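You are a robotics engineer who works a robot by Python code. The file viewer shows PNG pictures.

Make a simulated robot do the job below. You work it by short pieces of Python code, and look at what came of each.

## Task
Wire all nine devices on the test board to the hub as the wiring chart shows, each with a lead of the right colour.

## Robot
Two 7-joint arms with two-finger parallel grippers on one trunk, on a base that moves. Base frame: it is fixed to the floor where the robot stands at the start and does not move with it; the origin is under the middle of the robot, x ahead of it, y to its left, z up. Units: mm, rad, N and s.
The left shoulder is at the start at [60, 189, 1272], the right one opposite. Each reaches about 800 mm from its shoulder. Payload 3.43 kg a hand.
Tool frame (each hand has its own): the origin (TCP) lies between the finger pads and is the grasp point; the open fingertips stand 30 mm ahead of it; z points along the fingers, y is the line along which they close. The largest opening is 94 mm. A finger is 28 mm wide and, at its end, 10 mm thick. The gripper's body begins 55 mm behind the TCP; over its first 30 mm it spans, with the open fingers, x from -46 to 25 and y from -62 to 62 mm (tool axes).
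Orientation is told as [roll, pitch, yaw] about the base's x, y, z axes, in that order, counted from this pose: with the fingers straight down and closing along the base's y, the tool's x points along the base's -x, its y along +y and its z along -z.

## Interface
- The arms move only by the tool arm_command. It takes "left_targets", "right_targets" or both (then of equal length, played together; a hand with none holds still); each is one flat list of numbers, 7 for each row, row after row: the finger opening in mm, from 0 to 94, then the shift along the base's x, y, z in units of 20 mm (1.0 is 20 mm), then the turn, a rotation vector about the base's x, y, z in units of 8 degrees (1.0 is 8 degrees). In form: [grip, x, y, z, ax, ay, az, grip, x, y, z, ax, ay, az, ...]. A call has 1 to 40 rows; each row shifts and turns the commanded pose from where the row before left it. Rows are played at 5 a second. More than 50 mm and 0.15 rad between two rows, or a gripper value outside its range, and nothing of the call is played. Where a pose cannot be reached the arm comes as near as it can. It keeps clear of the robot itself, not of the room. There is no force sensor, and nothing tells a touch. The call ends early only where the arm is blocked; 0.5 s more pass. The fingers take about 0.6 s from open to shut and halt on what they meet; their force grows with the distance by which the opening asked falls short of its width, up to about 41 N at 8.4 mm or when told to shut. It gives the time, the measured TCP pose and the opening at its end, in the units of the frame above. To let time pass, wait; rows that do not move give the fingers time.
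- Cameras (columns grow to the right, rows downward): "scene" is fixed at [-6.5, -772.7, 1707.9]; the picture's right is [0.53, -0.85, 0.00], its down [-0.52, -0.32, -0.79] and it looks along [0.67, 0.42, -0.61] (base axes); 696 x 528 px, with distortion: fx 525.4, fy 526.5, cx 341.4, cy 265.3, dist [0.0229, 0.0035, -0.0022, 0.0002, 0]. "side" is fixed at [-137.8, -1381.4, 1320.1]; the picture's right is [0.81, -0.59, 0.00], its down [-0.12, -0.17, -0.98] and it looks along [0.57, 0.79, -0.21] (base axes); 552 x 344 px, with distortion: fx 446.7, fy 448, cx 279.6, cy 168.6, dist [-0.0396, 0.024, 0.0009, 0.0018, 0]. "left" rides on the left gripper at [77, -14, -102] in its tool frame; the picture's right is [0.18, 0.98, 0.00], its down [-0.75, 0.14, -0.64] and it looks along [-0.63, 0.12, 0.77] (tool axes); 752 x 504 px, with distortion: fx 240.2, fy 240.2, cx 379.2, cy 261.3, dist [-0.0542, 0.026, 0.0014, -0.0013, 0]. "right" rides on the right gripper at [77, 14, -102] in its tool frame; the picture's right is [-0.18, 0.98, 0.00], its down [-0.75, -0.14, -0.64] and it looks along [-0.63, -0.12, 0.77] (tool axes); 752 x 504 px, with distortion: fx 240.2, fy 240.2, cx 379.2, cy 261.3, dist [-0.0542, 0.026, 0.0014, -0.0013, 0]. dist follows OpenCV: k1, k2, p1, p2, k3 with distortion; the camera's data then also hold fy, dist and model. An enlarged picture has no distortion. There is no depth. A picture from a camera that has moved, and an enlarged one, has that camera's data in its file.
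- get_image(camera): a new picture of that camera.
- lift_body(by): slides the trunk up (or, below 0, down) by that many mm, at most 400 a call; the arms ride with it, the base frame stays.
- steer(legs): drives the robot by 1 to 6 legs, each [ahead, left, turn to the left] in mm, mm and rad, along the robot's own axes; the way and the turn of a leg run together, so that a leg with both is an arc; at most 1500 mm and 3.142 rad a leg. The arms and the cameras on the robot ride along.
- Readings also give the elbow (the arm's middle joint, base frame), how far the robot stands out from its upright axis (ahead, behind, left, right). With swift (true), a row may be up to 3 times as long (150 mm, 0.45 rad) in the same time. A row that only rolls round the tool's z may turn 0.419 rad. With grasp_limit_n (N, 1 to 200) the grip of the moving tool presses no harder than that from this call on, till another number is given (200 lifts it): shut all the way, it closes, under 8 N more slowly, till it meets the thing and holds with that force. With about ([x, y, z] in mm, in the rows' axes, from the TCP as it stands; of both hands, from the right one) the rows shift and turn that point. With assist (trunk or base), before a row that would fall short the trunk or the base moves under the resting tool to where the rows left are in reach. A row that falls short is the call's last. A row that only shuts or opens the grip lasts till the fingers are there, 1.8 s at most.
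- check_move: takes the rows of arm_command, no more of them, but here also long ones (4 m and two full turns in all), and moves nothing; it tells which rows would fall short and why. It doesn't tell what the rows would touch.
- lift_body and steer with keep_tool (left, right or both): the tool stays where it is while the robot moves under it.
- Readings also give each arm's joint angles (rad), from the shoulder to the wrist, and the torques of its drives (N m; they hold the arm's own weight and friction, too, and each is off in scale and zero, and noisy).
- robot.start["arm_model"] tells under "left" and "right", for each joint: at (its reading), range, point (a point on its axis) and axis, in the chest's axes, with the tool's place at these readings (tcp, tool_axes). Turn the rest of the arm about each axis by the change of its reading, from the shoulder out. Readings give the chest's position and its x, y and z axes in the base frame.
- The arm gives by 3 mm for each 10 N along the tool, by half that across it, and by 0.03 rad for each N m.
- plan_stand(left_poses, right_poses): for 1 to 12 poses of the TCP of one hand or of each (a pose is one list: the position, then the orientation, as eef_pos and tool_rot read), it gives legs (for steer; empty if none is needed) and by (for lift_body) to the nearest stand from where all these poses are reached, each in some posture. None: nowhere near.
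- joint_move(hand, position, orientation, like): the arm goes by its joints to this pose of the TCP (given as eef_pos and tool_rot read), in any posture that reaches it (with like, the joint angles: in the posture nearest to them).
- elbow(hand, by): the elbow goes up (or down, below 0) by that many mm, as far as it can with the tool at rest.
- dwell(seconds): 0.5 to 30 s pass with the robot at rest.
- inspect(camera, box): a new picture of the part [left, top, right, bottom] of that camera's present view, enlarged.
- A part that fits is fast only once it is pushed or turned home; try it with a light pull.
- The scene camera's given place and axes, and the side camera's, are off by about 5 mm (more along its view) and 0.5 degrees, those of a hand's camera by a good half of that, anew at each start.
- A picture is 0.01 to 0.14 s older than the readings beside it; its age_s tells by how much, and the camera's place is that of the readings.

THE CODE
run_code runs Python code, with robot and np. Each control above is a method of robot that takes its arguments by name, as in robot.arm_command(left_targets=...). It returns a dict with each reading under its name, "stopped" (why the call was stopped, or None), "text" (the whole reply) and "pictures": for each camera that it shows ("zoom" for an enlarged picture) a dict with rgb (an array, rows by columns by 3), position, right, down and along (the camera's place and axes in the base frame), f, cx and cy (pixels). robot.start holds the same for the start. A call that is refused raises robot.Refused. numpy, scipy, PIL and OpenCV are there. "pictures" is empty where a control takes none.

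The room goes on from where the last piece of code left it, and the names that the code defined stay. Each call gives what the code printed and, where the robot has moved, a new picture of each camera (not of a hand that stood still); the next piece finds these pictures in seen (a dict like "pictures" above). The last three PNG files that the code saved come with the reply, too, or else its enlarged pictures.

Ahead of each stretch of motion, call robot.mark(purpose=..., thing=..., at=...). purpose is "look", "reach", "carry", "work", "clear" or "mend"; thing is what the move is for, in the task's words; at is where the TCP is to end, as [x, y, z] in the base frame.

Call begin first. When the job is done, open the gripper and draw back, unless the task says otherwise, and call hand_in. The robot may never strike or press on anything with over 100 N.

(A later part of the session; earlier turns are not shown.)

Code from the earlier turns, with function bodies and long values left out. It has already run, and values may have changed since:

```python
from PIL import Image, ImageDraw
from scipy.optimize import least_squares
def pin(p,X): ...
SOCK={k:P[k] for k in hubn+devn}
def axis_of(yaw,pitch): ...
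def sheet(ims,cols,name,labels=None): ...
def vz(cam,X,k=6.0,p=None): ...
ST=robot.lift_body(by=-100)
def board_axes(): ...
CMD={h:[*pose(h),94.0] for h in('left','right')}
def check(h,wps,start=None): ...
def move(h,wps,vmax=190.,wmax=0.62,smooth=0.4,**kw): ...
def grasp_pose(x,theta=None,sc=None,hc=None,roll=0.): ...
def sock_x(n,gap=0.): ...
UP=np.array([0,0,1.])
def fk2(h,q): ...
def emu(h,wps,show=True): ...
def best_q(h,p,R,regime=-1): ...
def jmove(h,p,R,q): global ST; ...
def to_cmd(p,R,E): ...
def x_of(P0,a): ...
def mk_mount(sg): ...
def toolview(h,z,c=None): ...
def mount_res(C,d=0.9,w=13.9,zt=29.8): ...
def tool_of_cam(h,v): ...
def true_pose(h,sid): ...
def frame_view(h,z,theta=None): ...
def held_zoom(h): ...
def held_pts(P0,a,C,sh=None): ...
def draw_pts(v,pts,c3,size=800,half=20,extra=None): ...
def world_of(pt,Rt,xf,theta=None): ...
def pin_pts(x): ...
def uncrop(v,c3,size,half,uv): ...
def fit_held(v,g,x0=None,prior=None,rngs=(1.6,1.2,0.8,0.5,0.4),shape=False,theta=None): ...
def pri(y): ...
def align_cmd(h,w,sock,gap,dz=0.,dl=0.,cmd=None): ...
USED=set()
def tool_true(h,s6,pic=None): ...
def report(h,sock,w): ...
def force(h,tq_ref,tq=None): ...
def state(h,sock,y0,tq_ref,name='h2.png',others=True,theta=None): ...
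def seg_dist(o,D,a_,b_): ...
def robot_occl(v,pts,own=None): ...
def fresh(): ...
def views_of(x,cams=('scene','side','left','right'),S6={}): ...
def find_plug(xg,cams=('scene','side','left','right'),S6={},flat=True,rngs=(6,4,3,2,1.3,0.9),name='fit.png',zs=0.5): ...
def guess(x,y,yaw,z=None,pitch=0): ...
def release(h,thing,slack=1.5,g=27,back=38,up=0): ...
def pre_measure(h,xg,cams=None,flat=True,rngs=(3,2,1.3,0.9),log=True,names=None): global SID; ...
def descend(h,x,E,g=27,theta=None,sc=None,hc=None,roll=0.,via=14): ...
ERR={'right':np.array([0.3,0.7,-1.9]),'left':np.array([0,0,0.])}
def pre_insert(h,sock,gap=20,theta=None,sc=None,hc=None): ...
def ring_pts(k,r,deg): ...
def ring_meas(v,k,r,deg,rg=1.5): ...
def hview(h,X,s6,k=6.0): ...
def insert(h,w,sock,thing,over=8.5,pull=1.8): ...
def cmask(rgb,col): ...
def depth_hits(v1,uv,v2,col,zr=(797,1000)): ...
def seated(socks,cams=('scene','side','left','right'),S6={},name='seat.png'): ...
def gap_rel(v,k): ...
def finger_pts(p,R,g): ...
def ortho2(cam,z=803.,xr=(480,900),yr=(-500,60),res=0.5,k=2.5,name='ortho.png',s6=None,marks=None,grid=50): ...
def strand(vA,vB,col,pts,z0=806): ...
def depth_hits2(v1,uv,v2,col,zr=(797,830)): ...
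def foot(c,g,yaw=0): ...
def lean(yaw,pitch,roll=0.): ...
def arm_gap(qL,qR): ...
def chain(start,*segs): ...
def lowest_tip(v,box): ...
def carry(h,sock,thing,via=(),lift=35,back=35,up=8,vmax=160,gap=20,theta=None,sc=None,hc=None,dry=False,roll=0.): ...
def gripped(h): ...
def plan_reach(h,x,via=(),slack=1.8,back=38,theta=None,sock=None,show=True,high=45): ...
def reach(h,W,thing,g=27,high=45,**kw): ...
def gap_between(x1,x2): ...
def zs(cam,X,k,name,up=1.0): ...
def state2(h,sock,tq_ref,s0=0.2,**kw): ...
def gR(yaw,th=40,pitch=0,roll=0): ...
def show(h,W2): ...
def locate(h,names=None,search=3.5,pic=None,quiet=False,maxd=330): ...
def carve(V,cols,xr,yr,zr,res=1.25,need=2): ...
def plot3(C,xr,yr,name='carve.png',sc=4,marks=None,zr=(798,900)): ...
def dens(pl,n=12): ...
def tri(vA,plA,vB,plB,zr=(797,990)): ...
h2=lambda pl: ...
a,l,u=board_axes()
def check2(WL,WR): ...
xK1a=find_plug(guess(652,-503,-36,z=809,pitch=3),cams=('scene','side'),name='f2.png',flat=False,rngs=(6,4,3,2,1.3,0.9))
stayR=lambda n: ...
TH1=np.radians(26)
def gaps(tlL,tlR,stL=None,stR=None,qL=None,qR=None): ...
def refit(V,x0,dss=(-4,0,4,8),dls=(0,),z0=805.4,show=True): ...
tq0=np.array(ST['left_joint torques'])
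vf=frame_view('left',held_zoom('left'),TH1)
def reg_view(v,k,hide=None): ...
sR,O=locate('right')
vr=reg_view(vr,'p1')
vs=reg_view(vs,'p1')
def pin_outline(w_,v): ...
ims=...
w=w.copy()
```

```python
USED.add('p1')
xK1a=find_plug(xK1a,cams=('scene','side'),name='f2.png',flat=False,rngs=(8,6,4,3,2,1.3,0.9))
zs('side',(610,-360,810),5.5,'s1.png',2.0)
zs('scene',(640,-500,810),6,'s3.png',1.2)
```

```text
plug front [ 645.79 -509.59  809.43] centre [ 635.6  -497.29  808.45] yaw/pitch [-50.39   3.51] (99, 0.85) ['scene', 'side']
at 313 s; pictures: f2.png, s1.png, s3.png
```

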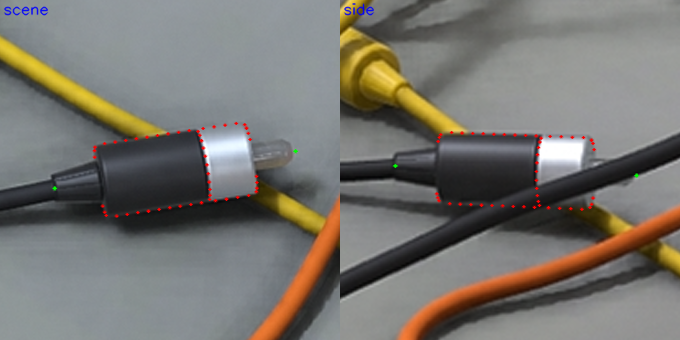

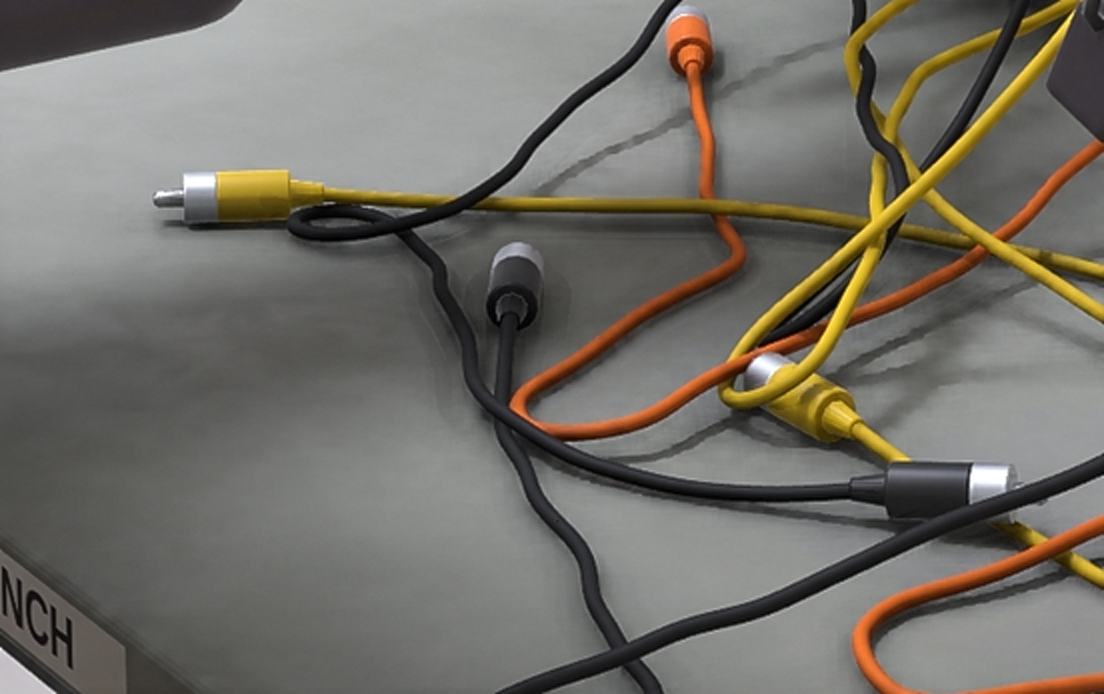

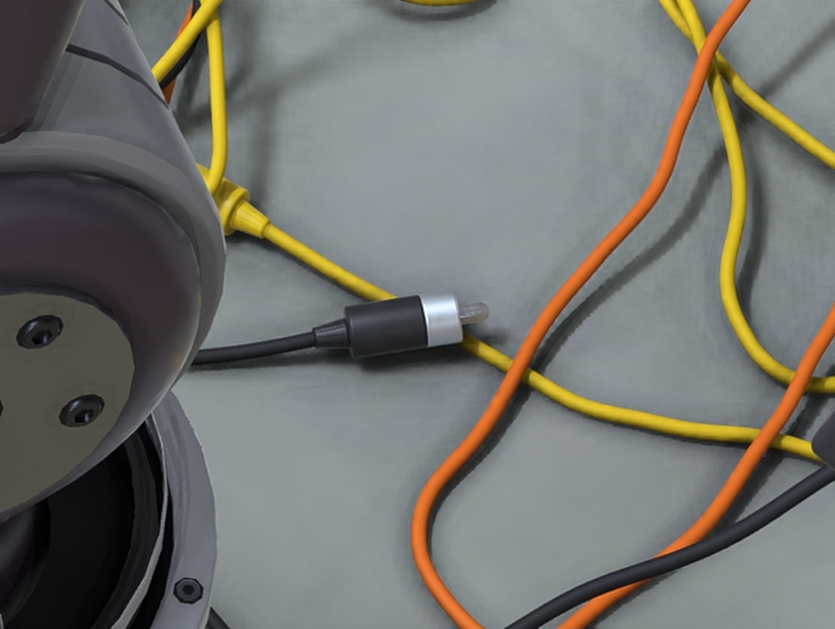

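```python
pc,Rc,_=CMD['left']; xg=xK1a.copy()
pg,Rg=grasp_pose(xg,hc=-5.2,roll=np.radians(4)); pg=pg-ERR['left']
WL=[dict(p=pc+2.2*a-38*Rc[:,2],R=Rc),dict(p=np.array([790,-160,935.]),R=gR(-3.5,40)),dict(p=np.array([690,-230,945.]),R=gR(-15,42)),dict(p=np.array([635,-380,925.]),R=gR(-42,42)),dict(p=pg+42*UP,R=Rg)]
pi_,Ri=grasp_pose(sock_x('infeed',20),hc=-5.2)
CI=[dict(p=pg+40*UP,R=Rg),dict(p=np.array([625,-390,985.]),R=gR(-38,34)),dict(p=np.array([640,-250,1085.]),R=gR(-15,30)),dict(p=np.array([660,-60,1095.]),R=gR(10,36)),dict(p=np.array([700,70,1060.]),R=gR(10,46)),dict(p=np.array([790,30,1020.]),R=gR(-6,48)),dict(p=pi_-35*a+6*UP+8*l,R=Ri),dict(p=pi_,R=Ri),dict(p=pi_+29*a,R=Ri)]
show('left',WL+[dict(p=pg,R=Rg)]+CI)
```

```text
left hand would fall short: row 2, 3, 4, 5, 6, 7, 8, 9, 10 (row 2: joint 3 at its end (1 is at the shoulder); short by 23.0 mm and 0.052 rad; another posture of the arm reaches the last pose; with assist the robot looks for a place from which the rows are in reach)
    [-0.04  0.81  0.34  1.46  0.16  0.07 -0.18  0.    0.  ] phi 150
    [-0.06 -0.14  1.64  1.1  -0.01 -0.16  0.01  0.01  0.  ] phi 149
    [-0.28 -0.29  1.49  1.7   0.03 -0.48 -0.01  0.    0.  ] phi 166
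    [-0.7  -0.16  1.5   1.54 -0.04 -0.48  0.02  0.    0.  ] phi 166
    [-0.97  0.24  1.45  1.17  0.25 -0.48 -0.2   0.    0.  ] phi 164
    [-0.97  0.42  1.45  1.04  0.22 -0.54 -0.17  0.    0.  ] phi 167
    [-0.97  0.25  1.45  1.16  0.25 -0.48 -0.2   0.    0.  ] phi 164
    [-0.79 -0.24  1.23  1.71  0.44 -0.17 -0.33  0.    0.  ] phi 155
    [-0.44  0.01  0.1   2.55  1.24 -0.09 -1.09  0.02  0.  ] phi 152
    [ 0.27 -0.13  0.27  2.5  -0.43 -0.14  0.34  0.    0.  ] phi 151
    [ 0.72  0.25  0.28  2.28 -0.82 -0.54  0.34  0.    0.  ] phi 161
    [ 0.56  0.52  0.25  2.02 -0.96 -0.59  0.38  0.    0.  ] phi 160
    [ 0.26  0.6   0.2   1.88 -0.77 -0.29  0.5   0.    0.  ] phi 154
    [ 0.21  0.71  0.13  1.78 -0.85 -0.23  0.63  0.    0.  ] phi 150
    [ 0.2   0.83 -0.    1.72 -1.08 -0.19  0.88  0.02  0.  ] phi 146
arm gap [291, 279, 261, 204, 133, 150, 134, 189, 247, 276, 306, 326, 310, 313, 318]
[ 883. -159.  915.] cam [ 768. -165.  972.] wrist [ 794. -153. 1094.]
[ 790. -160.  935.] cam [ 665. -166.  964.] wrist [ 662. -152. 1088.]
[ 690. -230.  945.] cam [ 565. -211.  969.] wrist [ 561. -195. 1094.]
[ 635. -380.  925.] cam [ 532. -306.  949.] wrist [ 536. -290. 1074.]
[ 621. -484.  876.] cam [ 528. -397.  896.] wrist [ 525. -384. 1021.]
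[ 621. -484.  834.] cam [ 528. -397.  854.] wrist [ 525. -384.  979.]
[ 621. -484.  874.] cam [ 528. -397.  894.] wrist [ 525. -384. 1019.]
[ 625. -390.  985.] cam [ 521. -327. 1027.] wrist [ 537. -321. 1151.]
[ 640. -250. 1085.] cam [ 523. -233. 1135.] wrist [ 543. -224. 1258.]
[ 660.  -60. 1095.] cam [ 542.  -95. 1132.] wrist [ 544.  -80. 1257.]
[ 700.   70. 1060.] cam [ 577.   34. 1075.] wrist [ 558.   45. 1199.]
[ 790.   30. 1020.] cam [ 662.   29. 1031.] wrist [ 642.   46. 1154.]
[ 849.  -45. 1005.] cam [ 724.  -52. 1034.] wrist [ 721.  -37. 1158.]
[884. -55. 999.] cam [ 759.  -62. 1028.] wrist [ 756.  -47. 1152.]
[913. -57. 999.] cam [ 788.  -63. 1028.] wrist [ 784.  -49. 1152.]
at 313 s; pictures: scene, side
```

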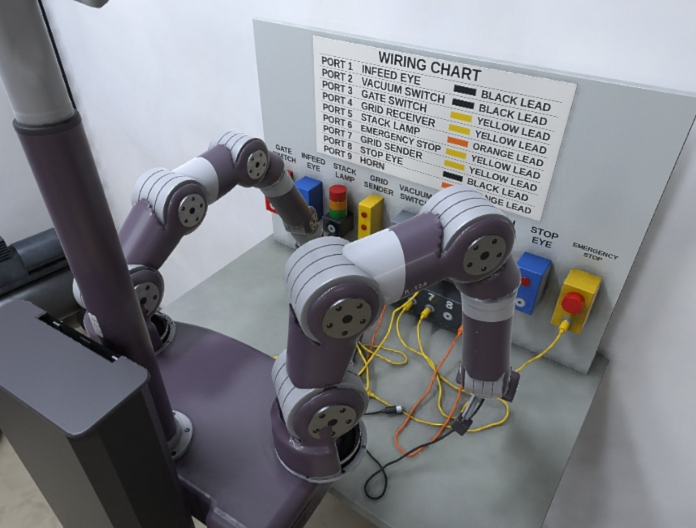

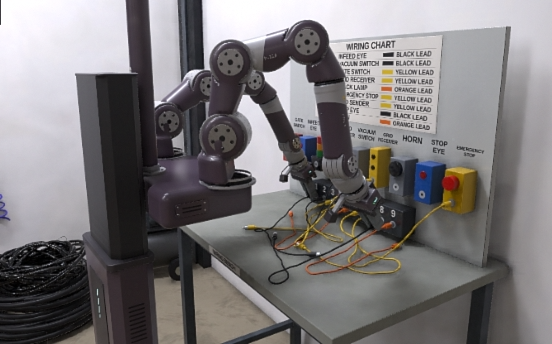

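```python
q0=emu('left',WL[:1],False)[-1][:7]
def jshow(h,q0,q1,n=9):
    oh='left' if h=='right' else 'right'; qo=np.array(ST[oh+'_joint angles'])
    for t in np.linspace(0,1,n):
        q=q0+t*(q1-q0); p_,R_,pts,_=fk2(h,q); print('  tip',np.round(p_+30*R_[:,2]),'cam',np.round(p_+R_@np.array([77,0,-102])),'wrist',np.round(pts[4]),'elbow',np.round(pts[3]),'gap',round(arm_gap(q,qo) if h=='left' else arm_gap(qo,q)))
for p_,R_ in((pg+42*UP,Rg),(np.array([700,-200,950.]),gR(-12,42))):
    q1=best_q('left',p_,R_); print(np.round(q1,2)); jshow('left',q0,q1)
```

```text
[-0.97  0.64  0.76  1.71  0.17 -0.73 -0.11]
  tip [ 897. -160.  888.] cam [ 769. -151.  972.] wrist [ 792. -153. 1099.] elbow [ 625. -146. 1315.] gap 291
  tip [ 883. -217.  880.] cam [ 754. -197.  959.] wrist [ 772. -201. 1086.] elbow [ 621. -177. 1312.] gap 277
  tip [ 863. -272.  873.] cam [ 733. -239.  947.] wrist [ 746. -245. 1075.] elbow [ 612. -207. 1310.] gap 264
  tip [ 836. -323.  867.] cam [ 708. -277.  936.] wrist [ 715. -283. 1064.] elbow [ 600. -236. 1307.] gap 247
  tip [ 804. -369.  862.] cam [ 679. -310.  926.] wrist [ 680. -316. 1054.] elbow [ 585. -263. 1305.] gap 226
  tip [ 767. -411.  858.] cam [ 646. -337.  917.] wrist [ 643. -342. 1045.] elbow [ 567. -288. 1302.] gap 200
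  tip [ 726. -446.  856.] cam [ 612. -360.  909.] wrist [ 603. -362. 1037.] elbow [ 546. -310. 1299.] gap 166
  tip [ 681. -475.  854.] cam [ 575. -377.  902.] wrist [ 562. -375. 1030.] elbow [ 522. -329. 1296.] gap 142
  tip [ 635. -499.  854.] cam [ 539. -388.  897.] wrist [ 522. -382. 1024.] elbow [ 497. -345. 1293.] gap 114
[-0.17  0.17  0.91  2.06 -0.04 -0.73  0.  ]
  tip [ 897. -160.  888.] cam [ 769. -151.  972.] wrist [ 792. -153. 1099.] elbow [ 625. -146. 1315.] gap 291
  tip [ 879. -164.  892.] cam [ 749. -155.  971.] wrist [ 767. -158. 1098.] elbow [ 616. -150. 1325.] gap 287
  tip [ 860. -169.  896.] cam [ 727. -159.  971.] wrist [ 741. -163. 1098.] elbow [ 605. -153. 1334.] gap 283
  tip [ 840. -174.  900.] cam [ 705. -162.  970.] wrist [ 714. -167. 1099.] elbow [ 594. -156. 1343.] gap 280
  tip [ 818. -179.  905.] cam [ 681. -165.  971.] wrist [ 686. -170. 1099.] elbow [ 582. -159. 1351.] gap 277
  tip [ 795. -185.  910.] cam [ 656. -168.  971.] wrist [ 657. -172. 1100.] elbow [ 570. -161. 1358.] gap 276
  tip [ 771. -192.  915.] cam [ 631. -170.  972.] wrist [ 627. -173. 1100.] elbow [ 558. -163. 1364.] gap 274
  tip [ 746. -198.  921.] cam [ 604. -172.  973.] wrist [ 597. -173. 1101.] elbow [ 545. -165. 1369.] gap 273
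  tip [ 720. -204.  928.] cam [ 577. -174.  974.] wrist [ 566. -171. 1102.] elbow [ 531. -165. 1373.] gap 272
at 313 s; pictures: none, as the robot has not moved
```

```python
release('left','black lead in port 1',slack=2.2)
pm=np.array([700,-200,945.]); Rm=gR(-12,42); qm=best_q('left',pm,Rm)
robot.mark(purpose='reach',thing='black lead',at=[float(v) for v in pg])
jmove('left',pm,Rm,qm)
WL=[dict(p=np.array([640,-370,925.]),R=gR(-40,42)),dict(p=pg+42*UP,R=Rg,v=150)]
show('left',WL+[dict(p=pg,R=Rg)]+CI)
```

```text
l t=314.7 rows=5 at [ 884.9 -158.5  915.9] err [1.6 0.2 0.6] rot [0.07 0.3  0.08] grip 27.1 q [-0.04  0.8   0.37  1.45  0.2   0.06 -0.22]
None |  t 316.3 err [1.  0.4 0.4] [ 0.18  0.02 -0.11] q [-0.16  0.3   0.77  2.15 -0.04 -0.82 -0.01]
left hand would fall short: row 7 (row 7: joint 2 at its end (1 is at the shoulder); short by 81.0 mm and 0.175 rad; another posture of the arm reaches the last pose; with assist the robot looks for a place from which the rows are in reach)
    [-0.68  0.4   0.77  2.05 -0.02 -0.81 -0.    0.    0.  ] phi 184
    [-0.97  0.67  0.71  1.74  0.17 -0.74 -0.11  0.    0.  ] phi 179
    [-0.97  0.81  0.73  1.64  0.16 -0.79 -0.09  0.    0.  ] phi 182
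    [-0.97  0.67  0.71  1.74  0.17 -0.74 -0.11  0.    0.  ] phi 179
    [-0.79  0.21  0.59  2.13  0.19 -0.39 -0.07  0.    0.  ] phi 168
    [-0.44  0.03  0.07  2.57  1.2  -0.09 -1.05  0.07  0.  ] phi 152
    [ 0.27 -0.12  0.27  2.5  -0.42 -0.14  0.34  0.    0.  ] phi 151
    [ 0.72  0.25  0.28  2.28 -0.82 -0.54  0.34  0.    0.  ] phi 161
    [ 0.56  0.52  0.25  2.02 -0.96 -0.6   0.38  0.    0.  ] phi 160
    [ 0.26  0.61  0.19  1.88 -0.77 -0.29  0.5   0.    0.  ] phi 154
    [ 0.21  0.71  0.12  1.78 -0.85 -0.23  0.62  0.    0.  ] phi 150
    [ 0.2   0.84 -0.01  1.72 -1.08 -0.19  0.88  0.02  0.  ] phi 146
arm gap [187, 113, 119, 113, 177, 247, 278, 307, 327, 311, 314, 319]
[ 640. -370.  925.] cam [ 535. -300.  949.] wrist [ 537. -284. 1074.]
[ 621. -484.  876.] cam [ 528. -397.  896.] wrist [ 525. -384. 1021.]
[ 621. -484.  834.] cam [ 528. -397.  854.] wrist [ 525. -384.  979.]
[ 621. -484.  874.] cam [ 528. -397.  894.] wrist [ 525. -384. 1019.]
[ 625. -390.  985.] cam [ 521. -327. 1027.] wrist [ 537. -321. 1151.]
[ 640. -250. 1085.] cam [ 523. -233. 1135.] wrist [ 543. -224. 1258.]
[ 660.  -60. 1095.] cam [ 542.  -95. 1132.] wrist [ 544.  -80. 1257.]
[ 700.   70. 1060.] cam [ 577.   34. 1075.] wrist [ 558.   45. 1199.]
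[ 790.   30. 1020.] cam [ 662.   29. 1031.] wrist [ 642.   46. 1154.]
[ 849.  -45. 1005.] cam [ 724.  -52. 1034.] wrist [ 721.  -37. 1158.]
[884. -55. 999.] cam [ 759.  -62. 1028.] wrist [ 756.  -47. 1152.]
[913. -57. 999.] cam [ 788.  -63. 1028.] wrist [ 784.  -49. 1152.]
at 316 s; pictures: scene, left, side
```

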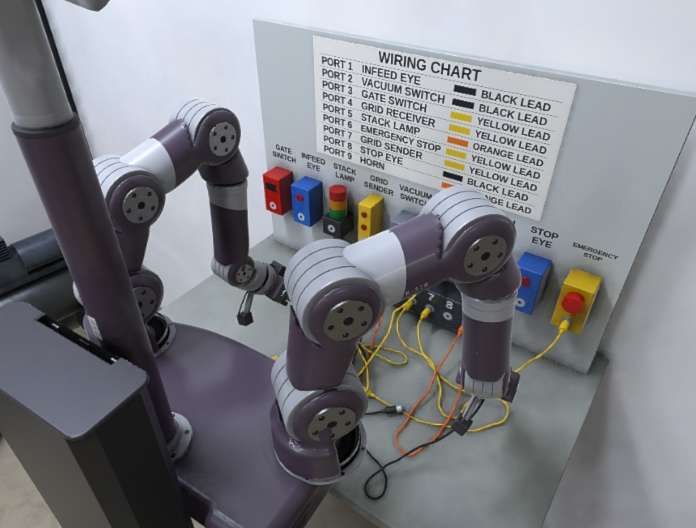

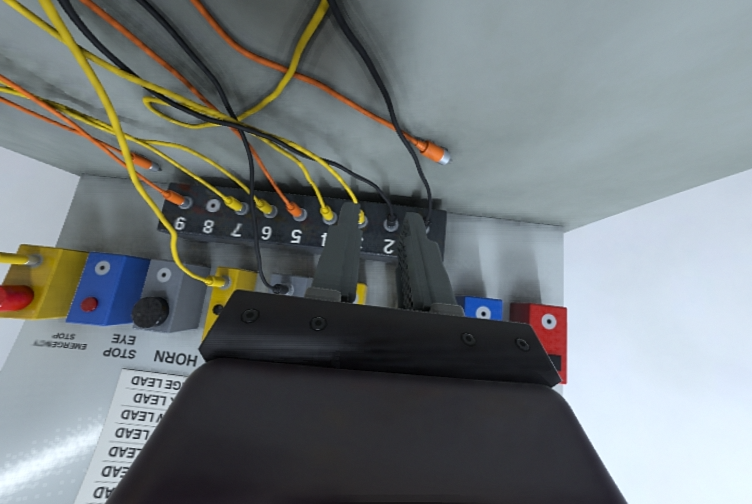

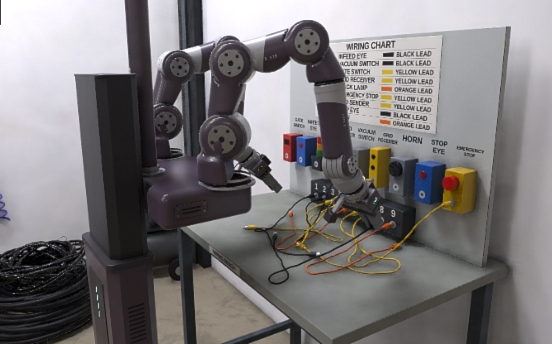

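```python
CMD['left'][2]=22.
reach('left',WL,'black lead',g=22,high=42)
x,E,s6=pre_measure('left',xK1a,cams=('left','scene','side'),flat=False)
pg,Rg=to_cmd(*grasp_pose(x,hc=-5.2,roll=np.radians(4)),E)
for B,C,D in [(((660,-250,1070),42),((675,-60,1085),46),((700,70,1055),48)),(((680,-250,1085),46),((690,-60,1095),50),((700,80,1060),50)),(((650,-260,1040),40),((660,-70,1060),44),((690,80,1040),48))]:
    CI=[dict(p=pg+40*UP,R=Rg),dict(p=np.array([635,-400,965.]),R=gR(-40,40)),dict(p=np.array(B[0],float),R=gR(-18,B[1])),dict(p=np.array(C[0],float),R=gR(8,C[1])),dict(p=np.array(D[0],float),R=gR(12,D[1])),dict(p=np.array([790,30,1020.]),R=gR(-4,48)),dict(p=pi_-35*a+6*UP+8*l,R=Ri),dict(p=pi_,R=Ri),dict(p=pi_+29*a,R=Ri)]
    print(check('left',[dict(p=pg,R=Rg)]+CI)); o=emu('left',[dict(p=pg,R=Rg)]+CI,False); print(np.round(o[3:6,:7],2))
```

```text
l t=318.8 rows=11 at [ 620.8 -483.   876.2] err [0.2 0.6 0.2] rot [ 0.31  0.27 -0.08] grip 22.2 q [-0.96  0.59  0.8   1.7   0.17 -0.71 -0.11]
left holes ['p8'] rings {} off [ 0.04  2.12 -0.74] holes only [ 0.22  1.64 -0.69]
true-cmd [-0.12  2.35 -1.11] [ 0.05  0.27 -0.1 ] read-cmd [0.17 0.64 0.19]
plug front [ 645.78 -509.96  810.22] centre [ 635.98 -497.42  808.51] yaw/pitch [-52.     6.15] (144, 0.81) ['left', 'scene', 'side']
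every row is in reach
[[-0.39 -0.19  0.58  2.38  0.14 -0.36 -0.08]
 [ 0.29 -0.22  0.57  2.41 -0.27 -0.42  0.14]
 [ 0.71  0.12  0.53  2.16 -0.74 -0.56  0.3 ]]
every row is in reach
[[-0.36 -0.19  0.58  2.34  0.08 -0.39 -0.04]
 [ 0.28 -0.22  0.59  2.38 -0.23 -0.48  0.11]
 [ 0.75  0.12  0.54  2.14 -0.77 -0.6   0.31]]
every row is in reach
[[-0.46 -0.12  0.64  2.36  0.21 -0.45 -0.08]
 [ 0.26 -0.21  0.64  2.43 -0.18 -0.49  0.07]
 [ 0.77  0.14  0.57  2.14 -0.76 -0.61  0.27]]
at 319 s; pictures: scene, left, side, fit.png
```

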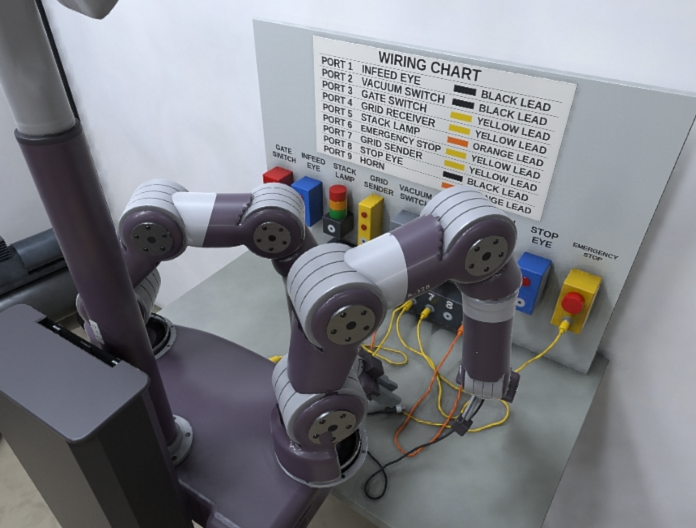

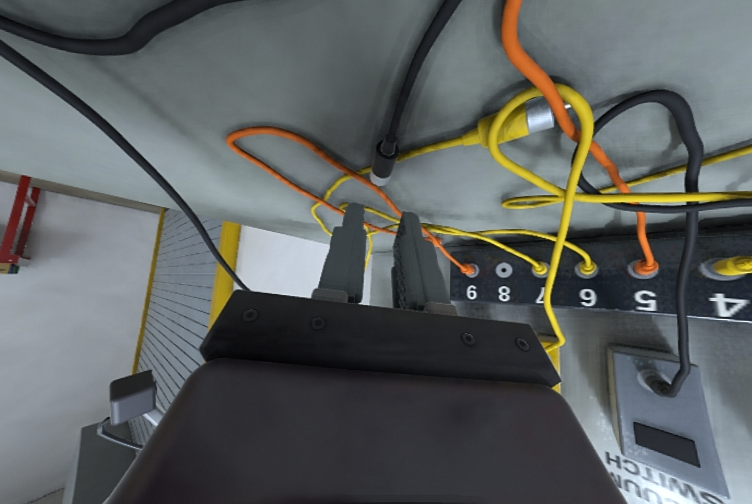

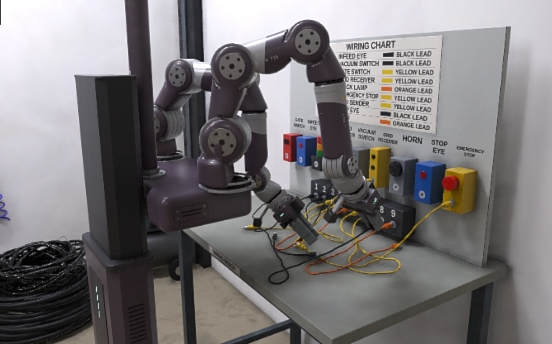

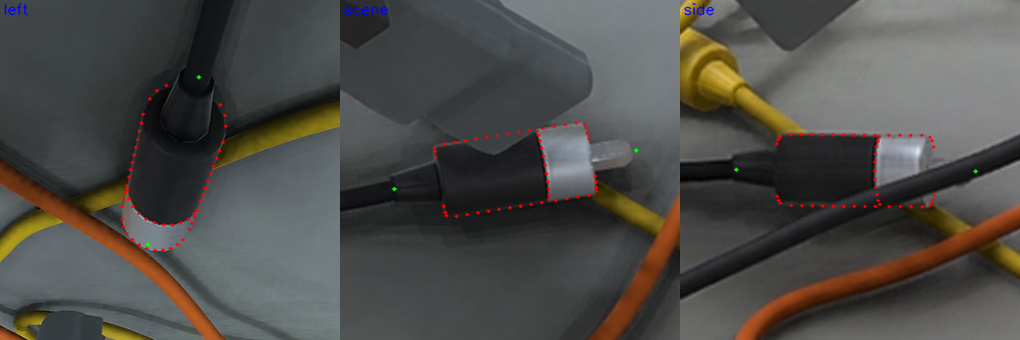

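```python
xg=x.copy(); xg[4]=np.radians(5); xg[2]-=0.3
descend('left',xg,E,g=22,hc=-5.2,roll=np.radians(4))
if gripped('left'):
    p0,R_,_=CMD['left']
    CI=[dict(p=p0+40*UP,R=R_,v=100),dict(p=np.array([635,-400,965.]),R=gR(-40,41)),dict(p=np.array([662,-255,1088.]),R=gR(-18,46)),dict(p=np.array([668,-60,1100.]),R=gR(8,50)),dict(p=np.array([690,100,1060.]),R=gR(14,50))]
    t_=check('left',CI); print(t_); emu('left',CI)
    if 'every row' in t_:
        robot.mark(purpose='carry',thing='black lead to the infeed eye',at=[float(v) for v in pi_+20*a])
        move('left',CI,vmax=170); fresh()
        zs('side',(700,-180,880),3,'s1.png',1.8)
```

```text
l t=320.6 rows=6 at [ 623.5 -484.   835.5] err [1.4 0.9 0.8] rot [0.02 0.02 0.2 ] grip 13.1 q [-0.95  0.74  0.84  1.59  0.12 -0.81 -0.1 ]
every row is in reach
    [-0.95  0.62  0.82  1.67  0.13 -0.76 -0.11  0.    0.  ] phi 178
    [-0.78  0.23  0.77  2.03  0.1  -0.6  -0.02  0.    0.  ] phi 173
    [-0.42 -0.23  0.57  2.4   0.19 -0.4  -0.1   0.    0.  ] phi 157
    [ 0.31 -0.28  0.56  2.47 -0.29 -0.49  0.14  0.    0.  ] phi 157
    [ 0.81  0.14  0.51  2.14 -0.81 -0.6   0.33  0.    0.  ] phi 160
l t=326.5 rows=24 at [ 691.1   98.2 1061.1] err [ 1.1 -1.8  1.1] rot [-0.02  0.21  0.2 ] grip 13.1 q [ 0.81  0.13  0.53  2.13 -0.82 -0.6   0.33]
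at 327 s; pictures: scene, left, side, s1.png
```

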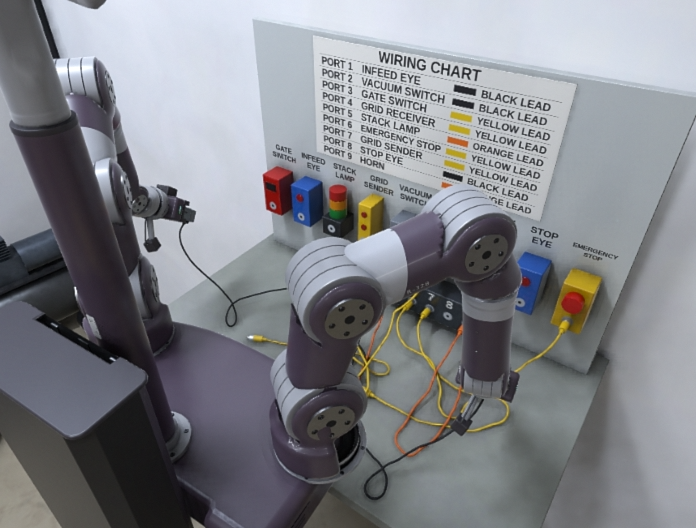

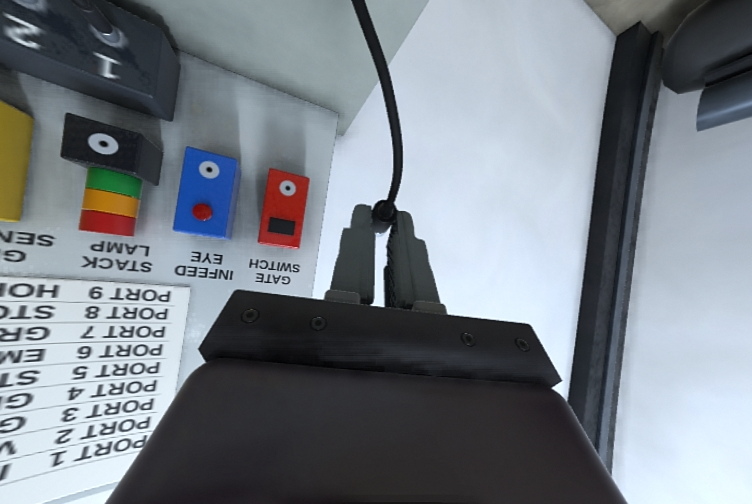

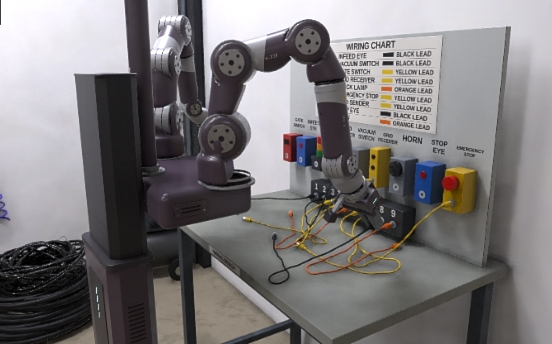

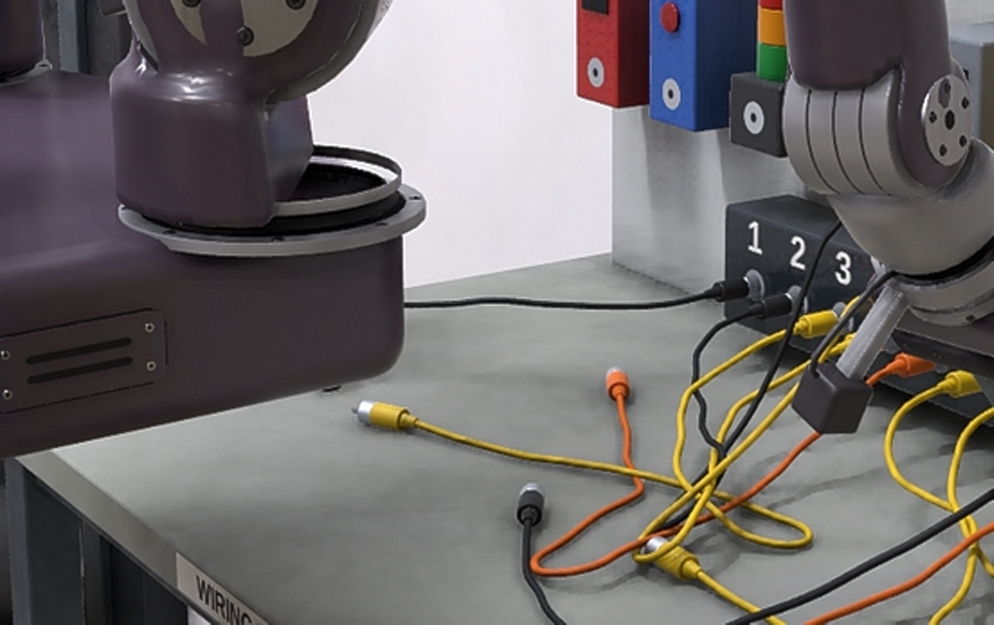

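```python
ERR['left']=np.array([0.5,0.3,-0.5]); ERR['right']=np.array([1.5,0.3,0.0])
piL,RiL=grasp_pose(sock_x('infeed',20),hc=-5.2); piL=piL-ERR['left']
WL=[dict(p=np.array([790,45,1022.]),R=gR(-2,48)),dict(p=piL-32*a+5*UP+8*l,R=RiL),dict(p=piL,R=RiL,v=90)]
piR,RiR=grasp_pose(sock_x('p8',20),roll=np.radians(22)); piR=piR-ERR['right']
WR=[dict(p=np.array([700,-545,958.]),R=gR(2,41,0,8)),dict(p=np.array([760,-497,935.]),R=gR(-2,41,0,20)),dict(p=piR-35*a+14*UP,R=RiR),dict(p=piR,R=RiR,v=90)]
show('left',WL+[dict(p=piL+29*a,R=RiL)]); show('right',WR+[dict(p=piR+29*a,R=RiR)])
```

```text
every row is in reach
    [ 0.57  0.4   0.46  1.89 -0.94 -0.55  0.43  0.    0.  ] phi 157
    [ 0.26  0.51  0.38  1.76 -0.84 -0.27  0.58  0.1   0.  ] phi 152
    [ 0.21  0.63  0.29  1.68 -0.91 -0.22  0.69  0.08  0.  ] phi 149
    [ 0.19  0.77  0.11  1.65 -1.13 -0.18  0.92  0.02  0.  ] phi 145
arm gap [318, 307, 310, 316]
[ 790.   45. 1022.] cam [ 662.   35. 1033.] wrist [ 641.   50. 1156.]
[ 852.  -46. 1004.] cam [ 727.  -52. 1033.] wrist [ 724.  -38. 1158.]
[883. -56. 999.] cam [ 758.  -62. 1028.] wrist [ 755.  -48. 1153.]
[912. -57. 999.] cam [ 787.  -64. 1028.] wrist [ 784.  -50. 1153.]
every row is in reach
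    [ 0.27  0.04  1.03  1.97 -0.52 -0.64  0.28  0.    0.  ] phi 174
    [ 0.12  0.28  0.97  1.77 -0.53 -0.67  0.6   0.    0.  ] phi 172
    [ 0.12  0.56  0.87  1.5  -0.6  -0.6   0.73  0.    0.  ] phi 168
    [ 0.11  0.7   0.79  1.37 -0.66 -0.54  0.8   0.1   0.  ] phi 164
    [ 0.11  0.78  0.7   1.3  -0.75 -0.49  0.9   0.    0.  ] phi 160
arm gap [285, 289, 300, 305, 309]
[ 700. -545.  958.] cam [ 575. -539.  986.] wrist [ 570. -571. 1107.]
[ 760. -497.  935.] cam [ 635. -489.  965.] wrist [ 627. -544. 1077.]
[ 820. -501.  891.] cam [ 696. -491.  923.] wrist [ 688. -550. 1033.]
[ 855. -503.  877.] cam [ 731. -493.  909.] wrist [ 723. -552. 1019.]
[ 884. -505.  877.] cam [ 760. -495.  909.] wrist [ 752. -554. 1019.]
at 327 s; pictures: scene, side
```

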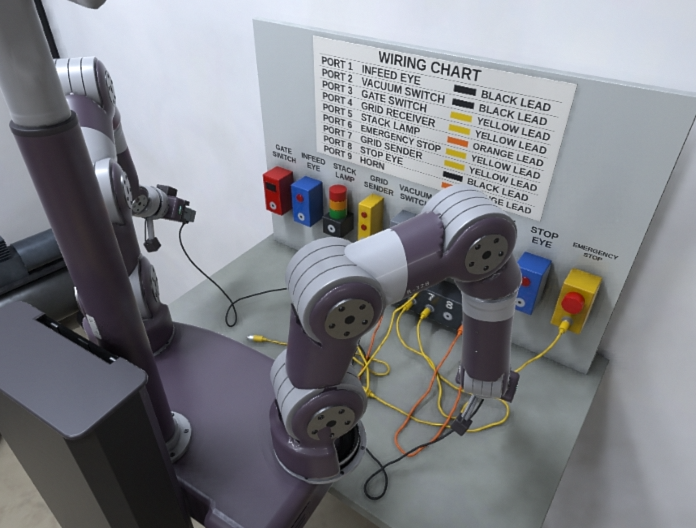

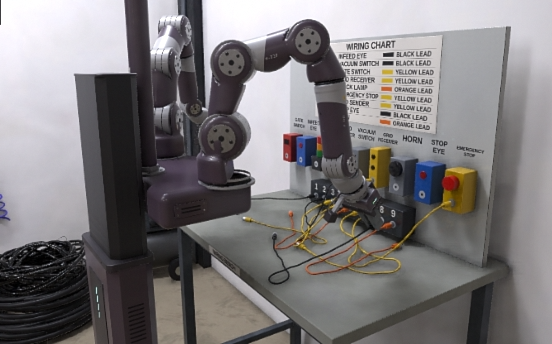

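```python
robot.mark(purpose='carry',thing='black lead to the infeed eye',at=[float(v) for v in piL+20*a])
move('left',WL,vmax=160); fresh()
tq0=np.array(ST['left_joint torques'])
def state3(h,sock,tq_ref,s0=0.2,up0=0.0,theta=None,name='h2.png',side=True):
    vf=frame_view(h,held_zoom(h),theta); C=[]
    for ds in(-1.5,0,1.5):
        for du in(-1.5,0,1.5):
            y3,q,pts=fit_held(vf,ST[h+'_grip_width']/2,np.array([s0+ds,0,up0+du,0,0]),prior=lambda v:[(v[0]-s0)/1.0,v[4]/0.04],rngs=(1.2,0.8,0.5,0.4),theta=theta)
            C.append((sum(b for a_,b in q)-0.5*abs(y3[0]-s0)-0.5*abs(y3[2]-up0)-0.5*abs(np.degrees(y3[4])),y3,q))
    C.sort(key=lambda c:-c[0])
    for c in C[:4]: print('  cand',round(c[0],1),np.round(c[1][:3],2),np.round(np.degrees(c[1][3:]),1),c[2])
    w_,y_=state(h,sock,C[0][1],tq_ref,theta=theta,others=False,name='h1.png')
    ims=[np.array(Image.open('h1.png').convert('RGB'))]
    for c in(('side','scene') if side else ()):
        v=vz(c,w_[:3]+8*a); v['cam']=c
        if robot_occl(v,SOCK[sock][None]).any(): continue
        try: v=reg_view(v,sock)
        except Exception as e: print('no reg',c)
        ims.append(draw_pts(v,np.r_[pin_outline(w_,v),ring_pts(sock,11.1,np.arange(0,360,15.))[0],[w_[:3]-42*axis_of(w_[3],w_[4])]],w_[:3]-6*a,500,36))
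    sheet(ims,len(ims),name); return w_,y_
w,y=state3('left','infeed',tq0,s0=0.5,up0=-0.7)
```

```text
l t=329.2 rows=12 at [882.6 -56.3 998.1] err [-0.8 -0.7 -1.4] rot [-0.05 -0.1  -0.36] grip 12.8 q [ 0.22  0.62  0.3   1.68 -0.89 -0.23  0.66]
  cand 53.0 [ 1.1  -0.25 -1.91] [-1.1  0.1] [(11, 11), (8, 8), (16, 16), (15, 11), (11, 8)]
  cand 53.0 [ 1.1  -0.27 -1.89] [-1.1  0.1] [(11, 11), (9, 9), (16, 16), (15, 10), (11, 8)]
  cand 53.0 [ 1.1  -0.27 -1.89] [-1.1  0.1] [(11, 11), (9, 9), (16, 16), (15, 10), (11, 8)]
  cand 52.0 [ 1.15 -0.25 -1.92] [-1.1  0.1] [(11, 11), (8, 8), (16, 16), (15, 10), (11, 8)]
left holes ['gate', 'stack', 'sender'] rings {'p1': (31, 0.07), 'p2': (31, 0.08), 'p3': (31, 0.11), 'gate': (45, 0.1), 'stack': (45, 0.05), 'sender': (45, 0.18)} off [-0.25 -0.77 -0.7 ] holes only [-0.04 -0.71 -1.21]
true-cmd a,l,u [-0.07  0.18 -1.54] [-0.05  0.08 -0.15] F [0. 0. 0.] [-0.53, -13.85, -6.66, -3.18, 0.1, -0.65, -0.03]
in hand [ 1.16 -0.26 -1.93] [-1.1   0.12] [(11, 11), (8, 8), (16, 16), (15, 9), (11, 8)]
collar gap 19.44  pin lat -0.70 up -2.01  yaw -1.2 pitch 0.0
at 329 s; pictures: scene, left, side, h1.png, h2.png
```

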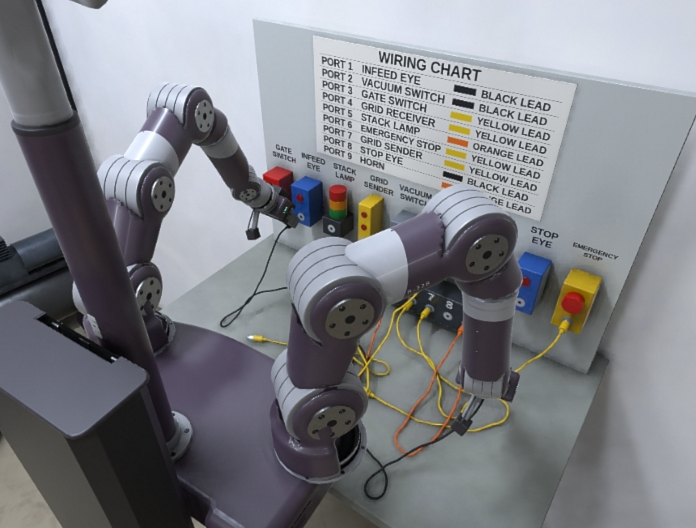

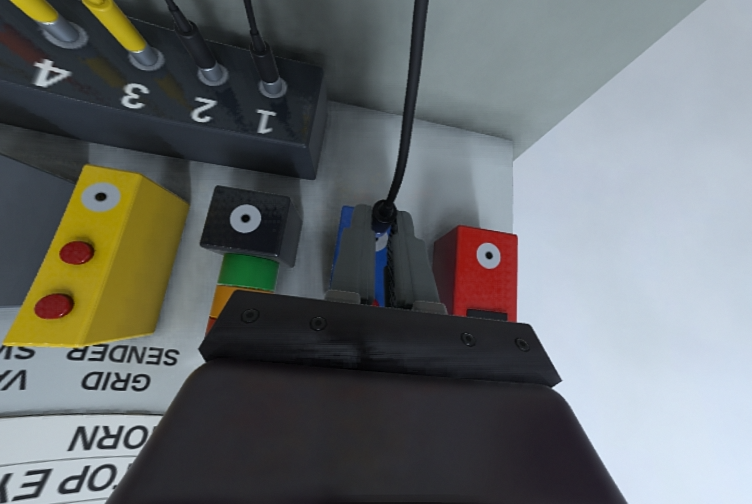

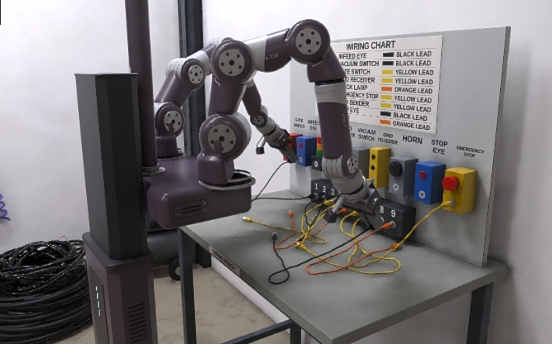

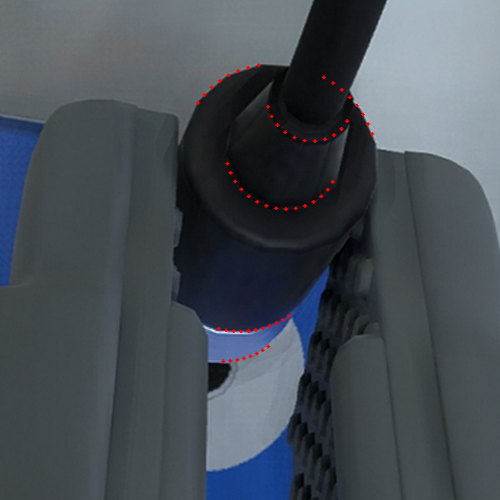

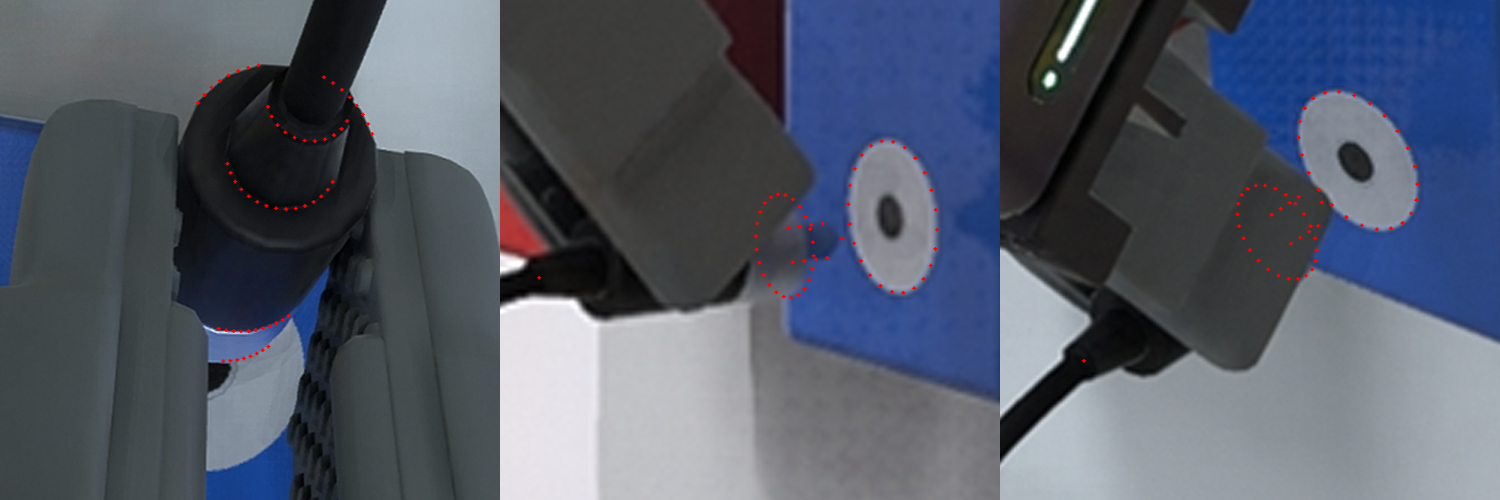

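```python
w=w.copy(); w[:3]-=0.5*a
insert('left',w,'infeed','black lead into the infeed eye',over=9.5,pull=2.2)
w2,y3=state('left','infeed',y,tq0,others=False)
```

```text
l t=331.8 rows=11 at [ 904.1  -57.1 1000. ] err [ 3.  -0.1 -1.5] rot [-0.01 -0.14  0.04] grip 12.8 q [ 0.2   0.69  0.23  1.65 -0.94 -0.18  0.75]
left holes ['gate', 'stack', 'sender'] rings {'p1': (31, 0.08), 'p2': (32, 0.12), 'gate': (45, 0.09), 'stack': (45, 0.05), 'sender': (45, 0.15)} off [-1.18  0.77  0.01] holes only [-0.97  0.6  -0.31]
true-cmd a,l,u [ 2.68  0.55 -1.9 ] [ 0.04 -0.02  0.17] F [-3.6 -1.9  1.7] [-1.51, -14.19, -6.07, -2.29, 0.0, -0.63, -0.09]
in hand [ 1.23 -0.27 -1.9 ] [-1.17  0.14] [(11, 11), (9, 9), (16, 14), (15, 9), (11, 10)]
collar gap -1.18  pin lat 0.65 up -0.26  yaw 0.2 pitch 0.1
at 332 s; pictures: scene, left, side, h2.png
```

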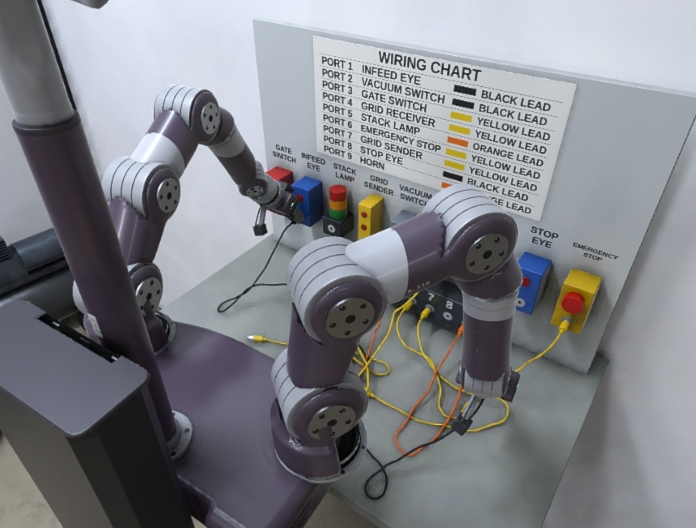

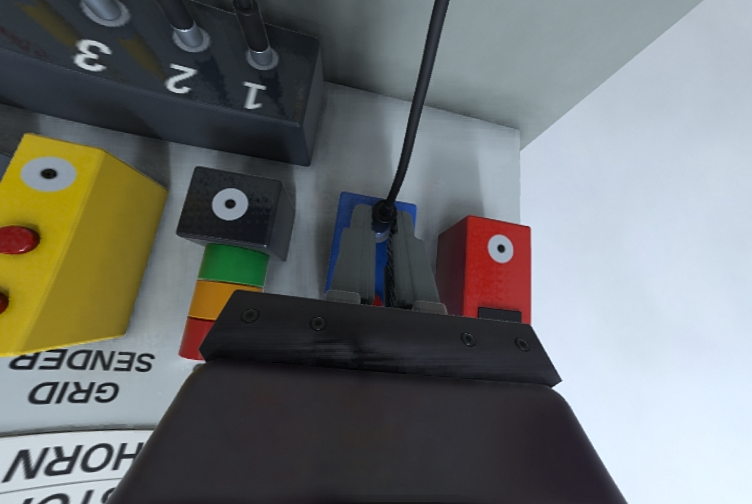

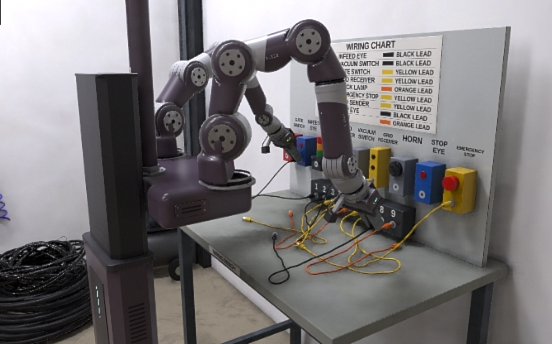

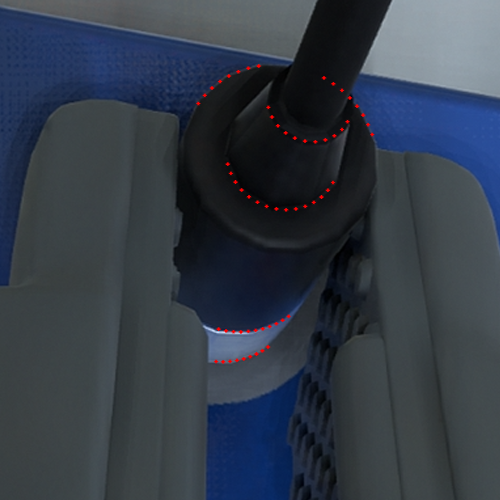

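```python
USED.add('infeed')
release('left','black lead in the infeed eye',slack=2.5)
robot.mark(purpose='carry',thing='black lead to port 8',at=[float(v) for v in piR+20*a])
move('right',WR,vmax=150); fresh()
tq0=np.array(ST['right_joint torques'])
w,y=state3('right','p8',tq0,s0=0.2,up0=0.0)
zs('side',(700,-480,850),3,'s1.png',1.8)
```

```text
l t=333.2 rows=5 at [ 879.2  -57.5 1031.5] err [ 0.  -1.4  0.9] rot [ 0.08 -0.15  0.11] grip 27.0 q [ 0.21  0.58  0.2   1.78 -0.99 -0.19  0.8 ]
r t=336.9 rows=14 at [ 855.1 -501.8  877.9] err [0.3 1.1 0.9] rot [0.14 0.16 0.23] grip 13.0 q [ 0.11  0.7   0.78  1.4  -0.66 -0.55  0.8 ]
  cand 56.1 [ 0.66 -0.34  0.79] [-0.2  0.4] [(12, 12), (10, 9), (16, 14), (15, 12), (11, 10)]
  cand 53.5 [ 0.11 -0.33 -2.16] [-0.5 -0.8] [(12, 11), (11, 7), (14, 13), (15, 14), (11, 10)]
  cand 52.8 [ 0.92 -0.31  0.78] [0.1 1. ] [(12, 12), (10, 9), (15, 12), (15, 12), (11, 9)]
  cand 51.8 [ 0.92 -0.31  0.78] [0.1 1. ] [(12, 12), (10, 8), (15, 12), (15, 12), (11, 9)]
right holes [] rings {'p3': (18, 0.11), 'p4': (20, 0.08), 'p5': (31, 0.12), 'p6': (31, 0.13), 'p7': (30, 0.14), 'vacuum': (31, 0.12)} off [-0.55  0.11 -1.42] holes only [0. 0. 0.]
true-cmd a,l,u [0.68 0.6  0.05] [0.12 0.16 0.13] F [0. 0. 0.] [-0.04, -10.16, -9.14, -3.01, 0.01, -0.97, -0.01]
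in hand [ 0.72 -0.3   0.84] [0.05 0.83] [(12, 12), (10, 8), (15, 13), (15, 7), (11, 9)]
collar gap 20.17  pin lat -0.28 up 0.71  yaw -0.1 pitch 0.6
at 337 s; pictures: scene, right, left, side, h1.png, h2.png, s1.png
```

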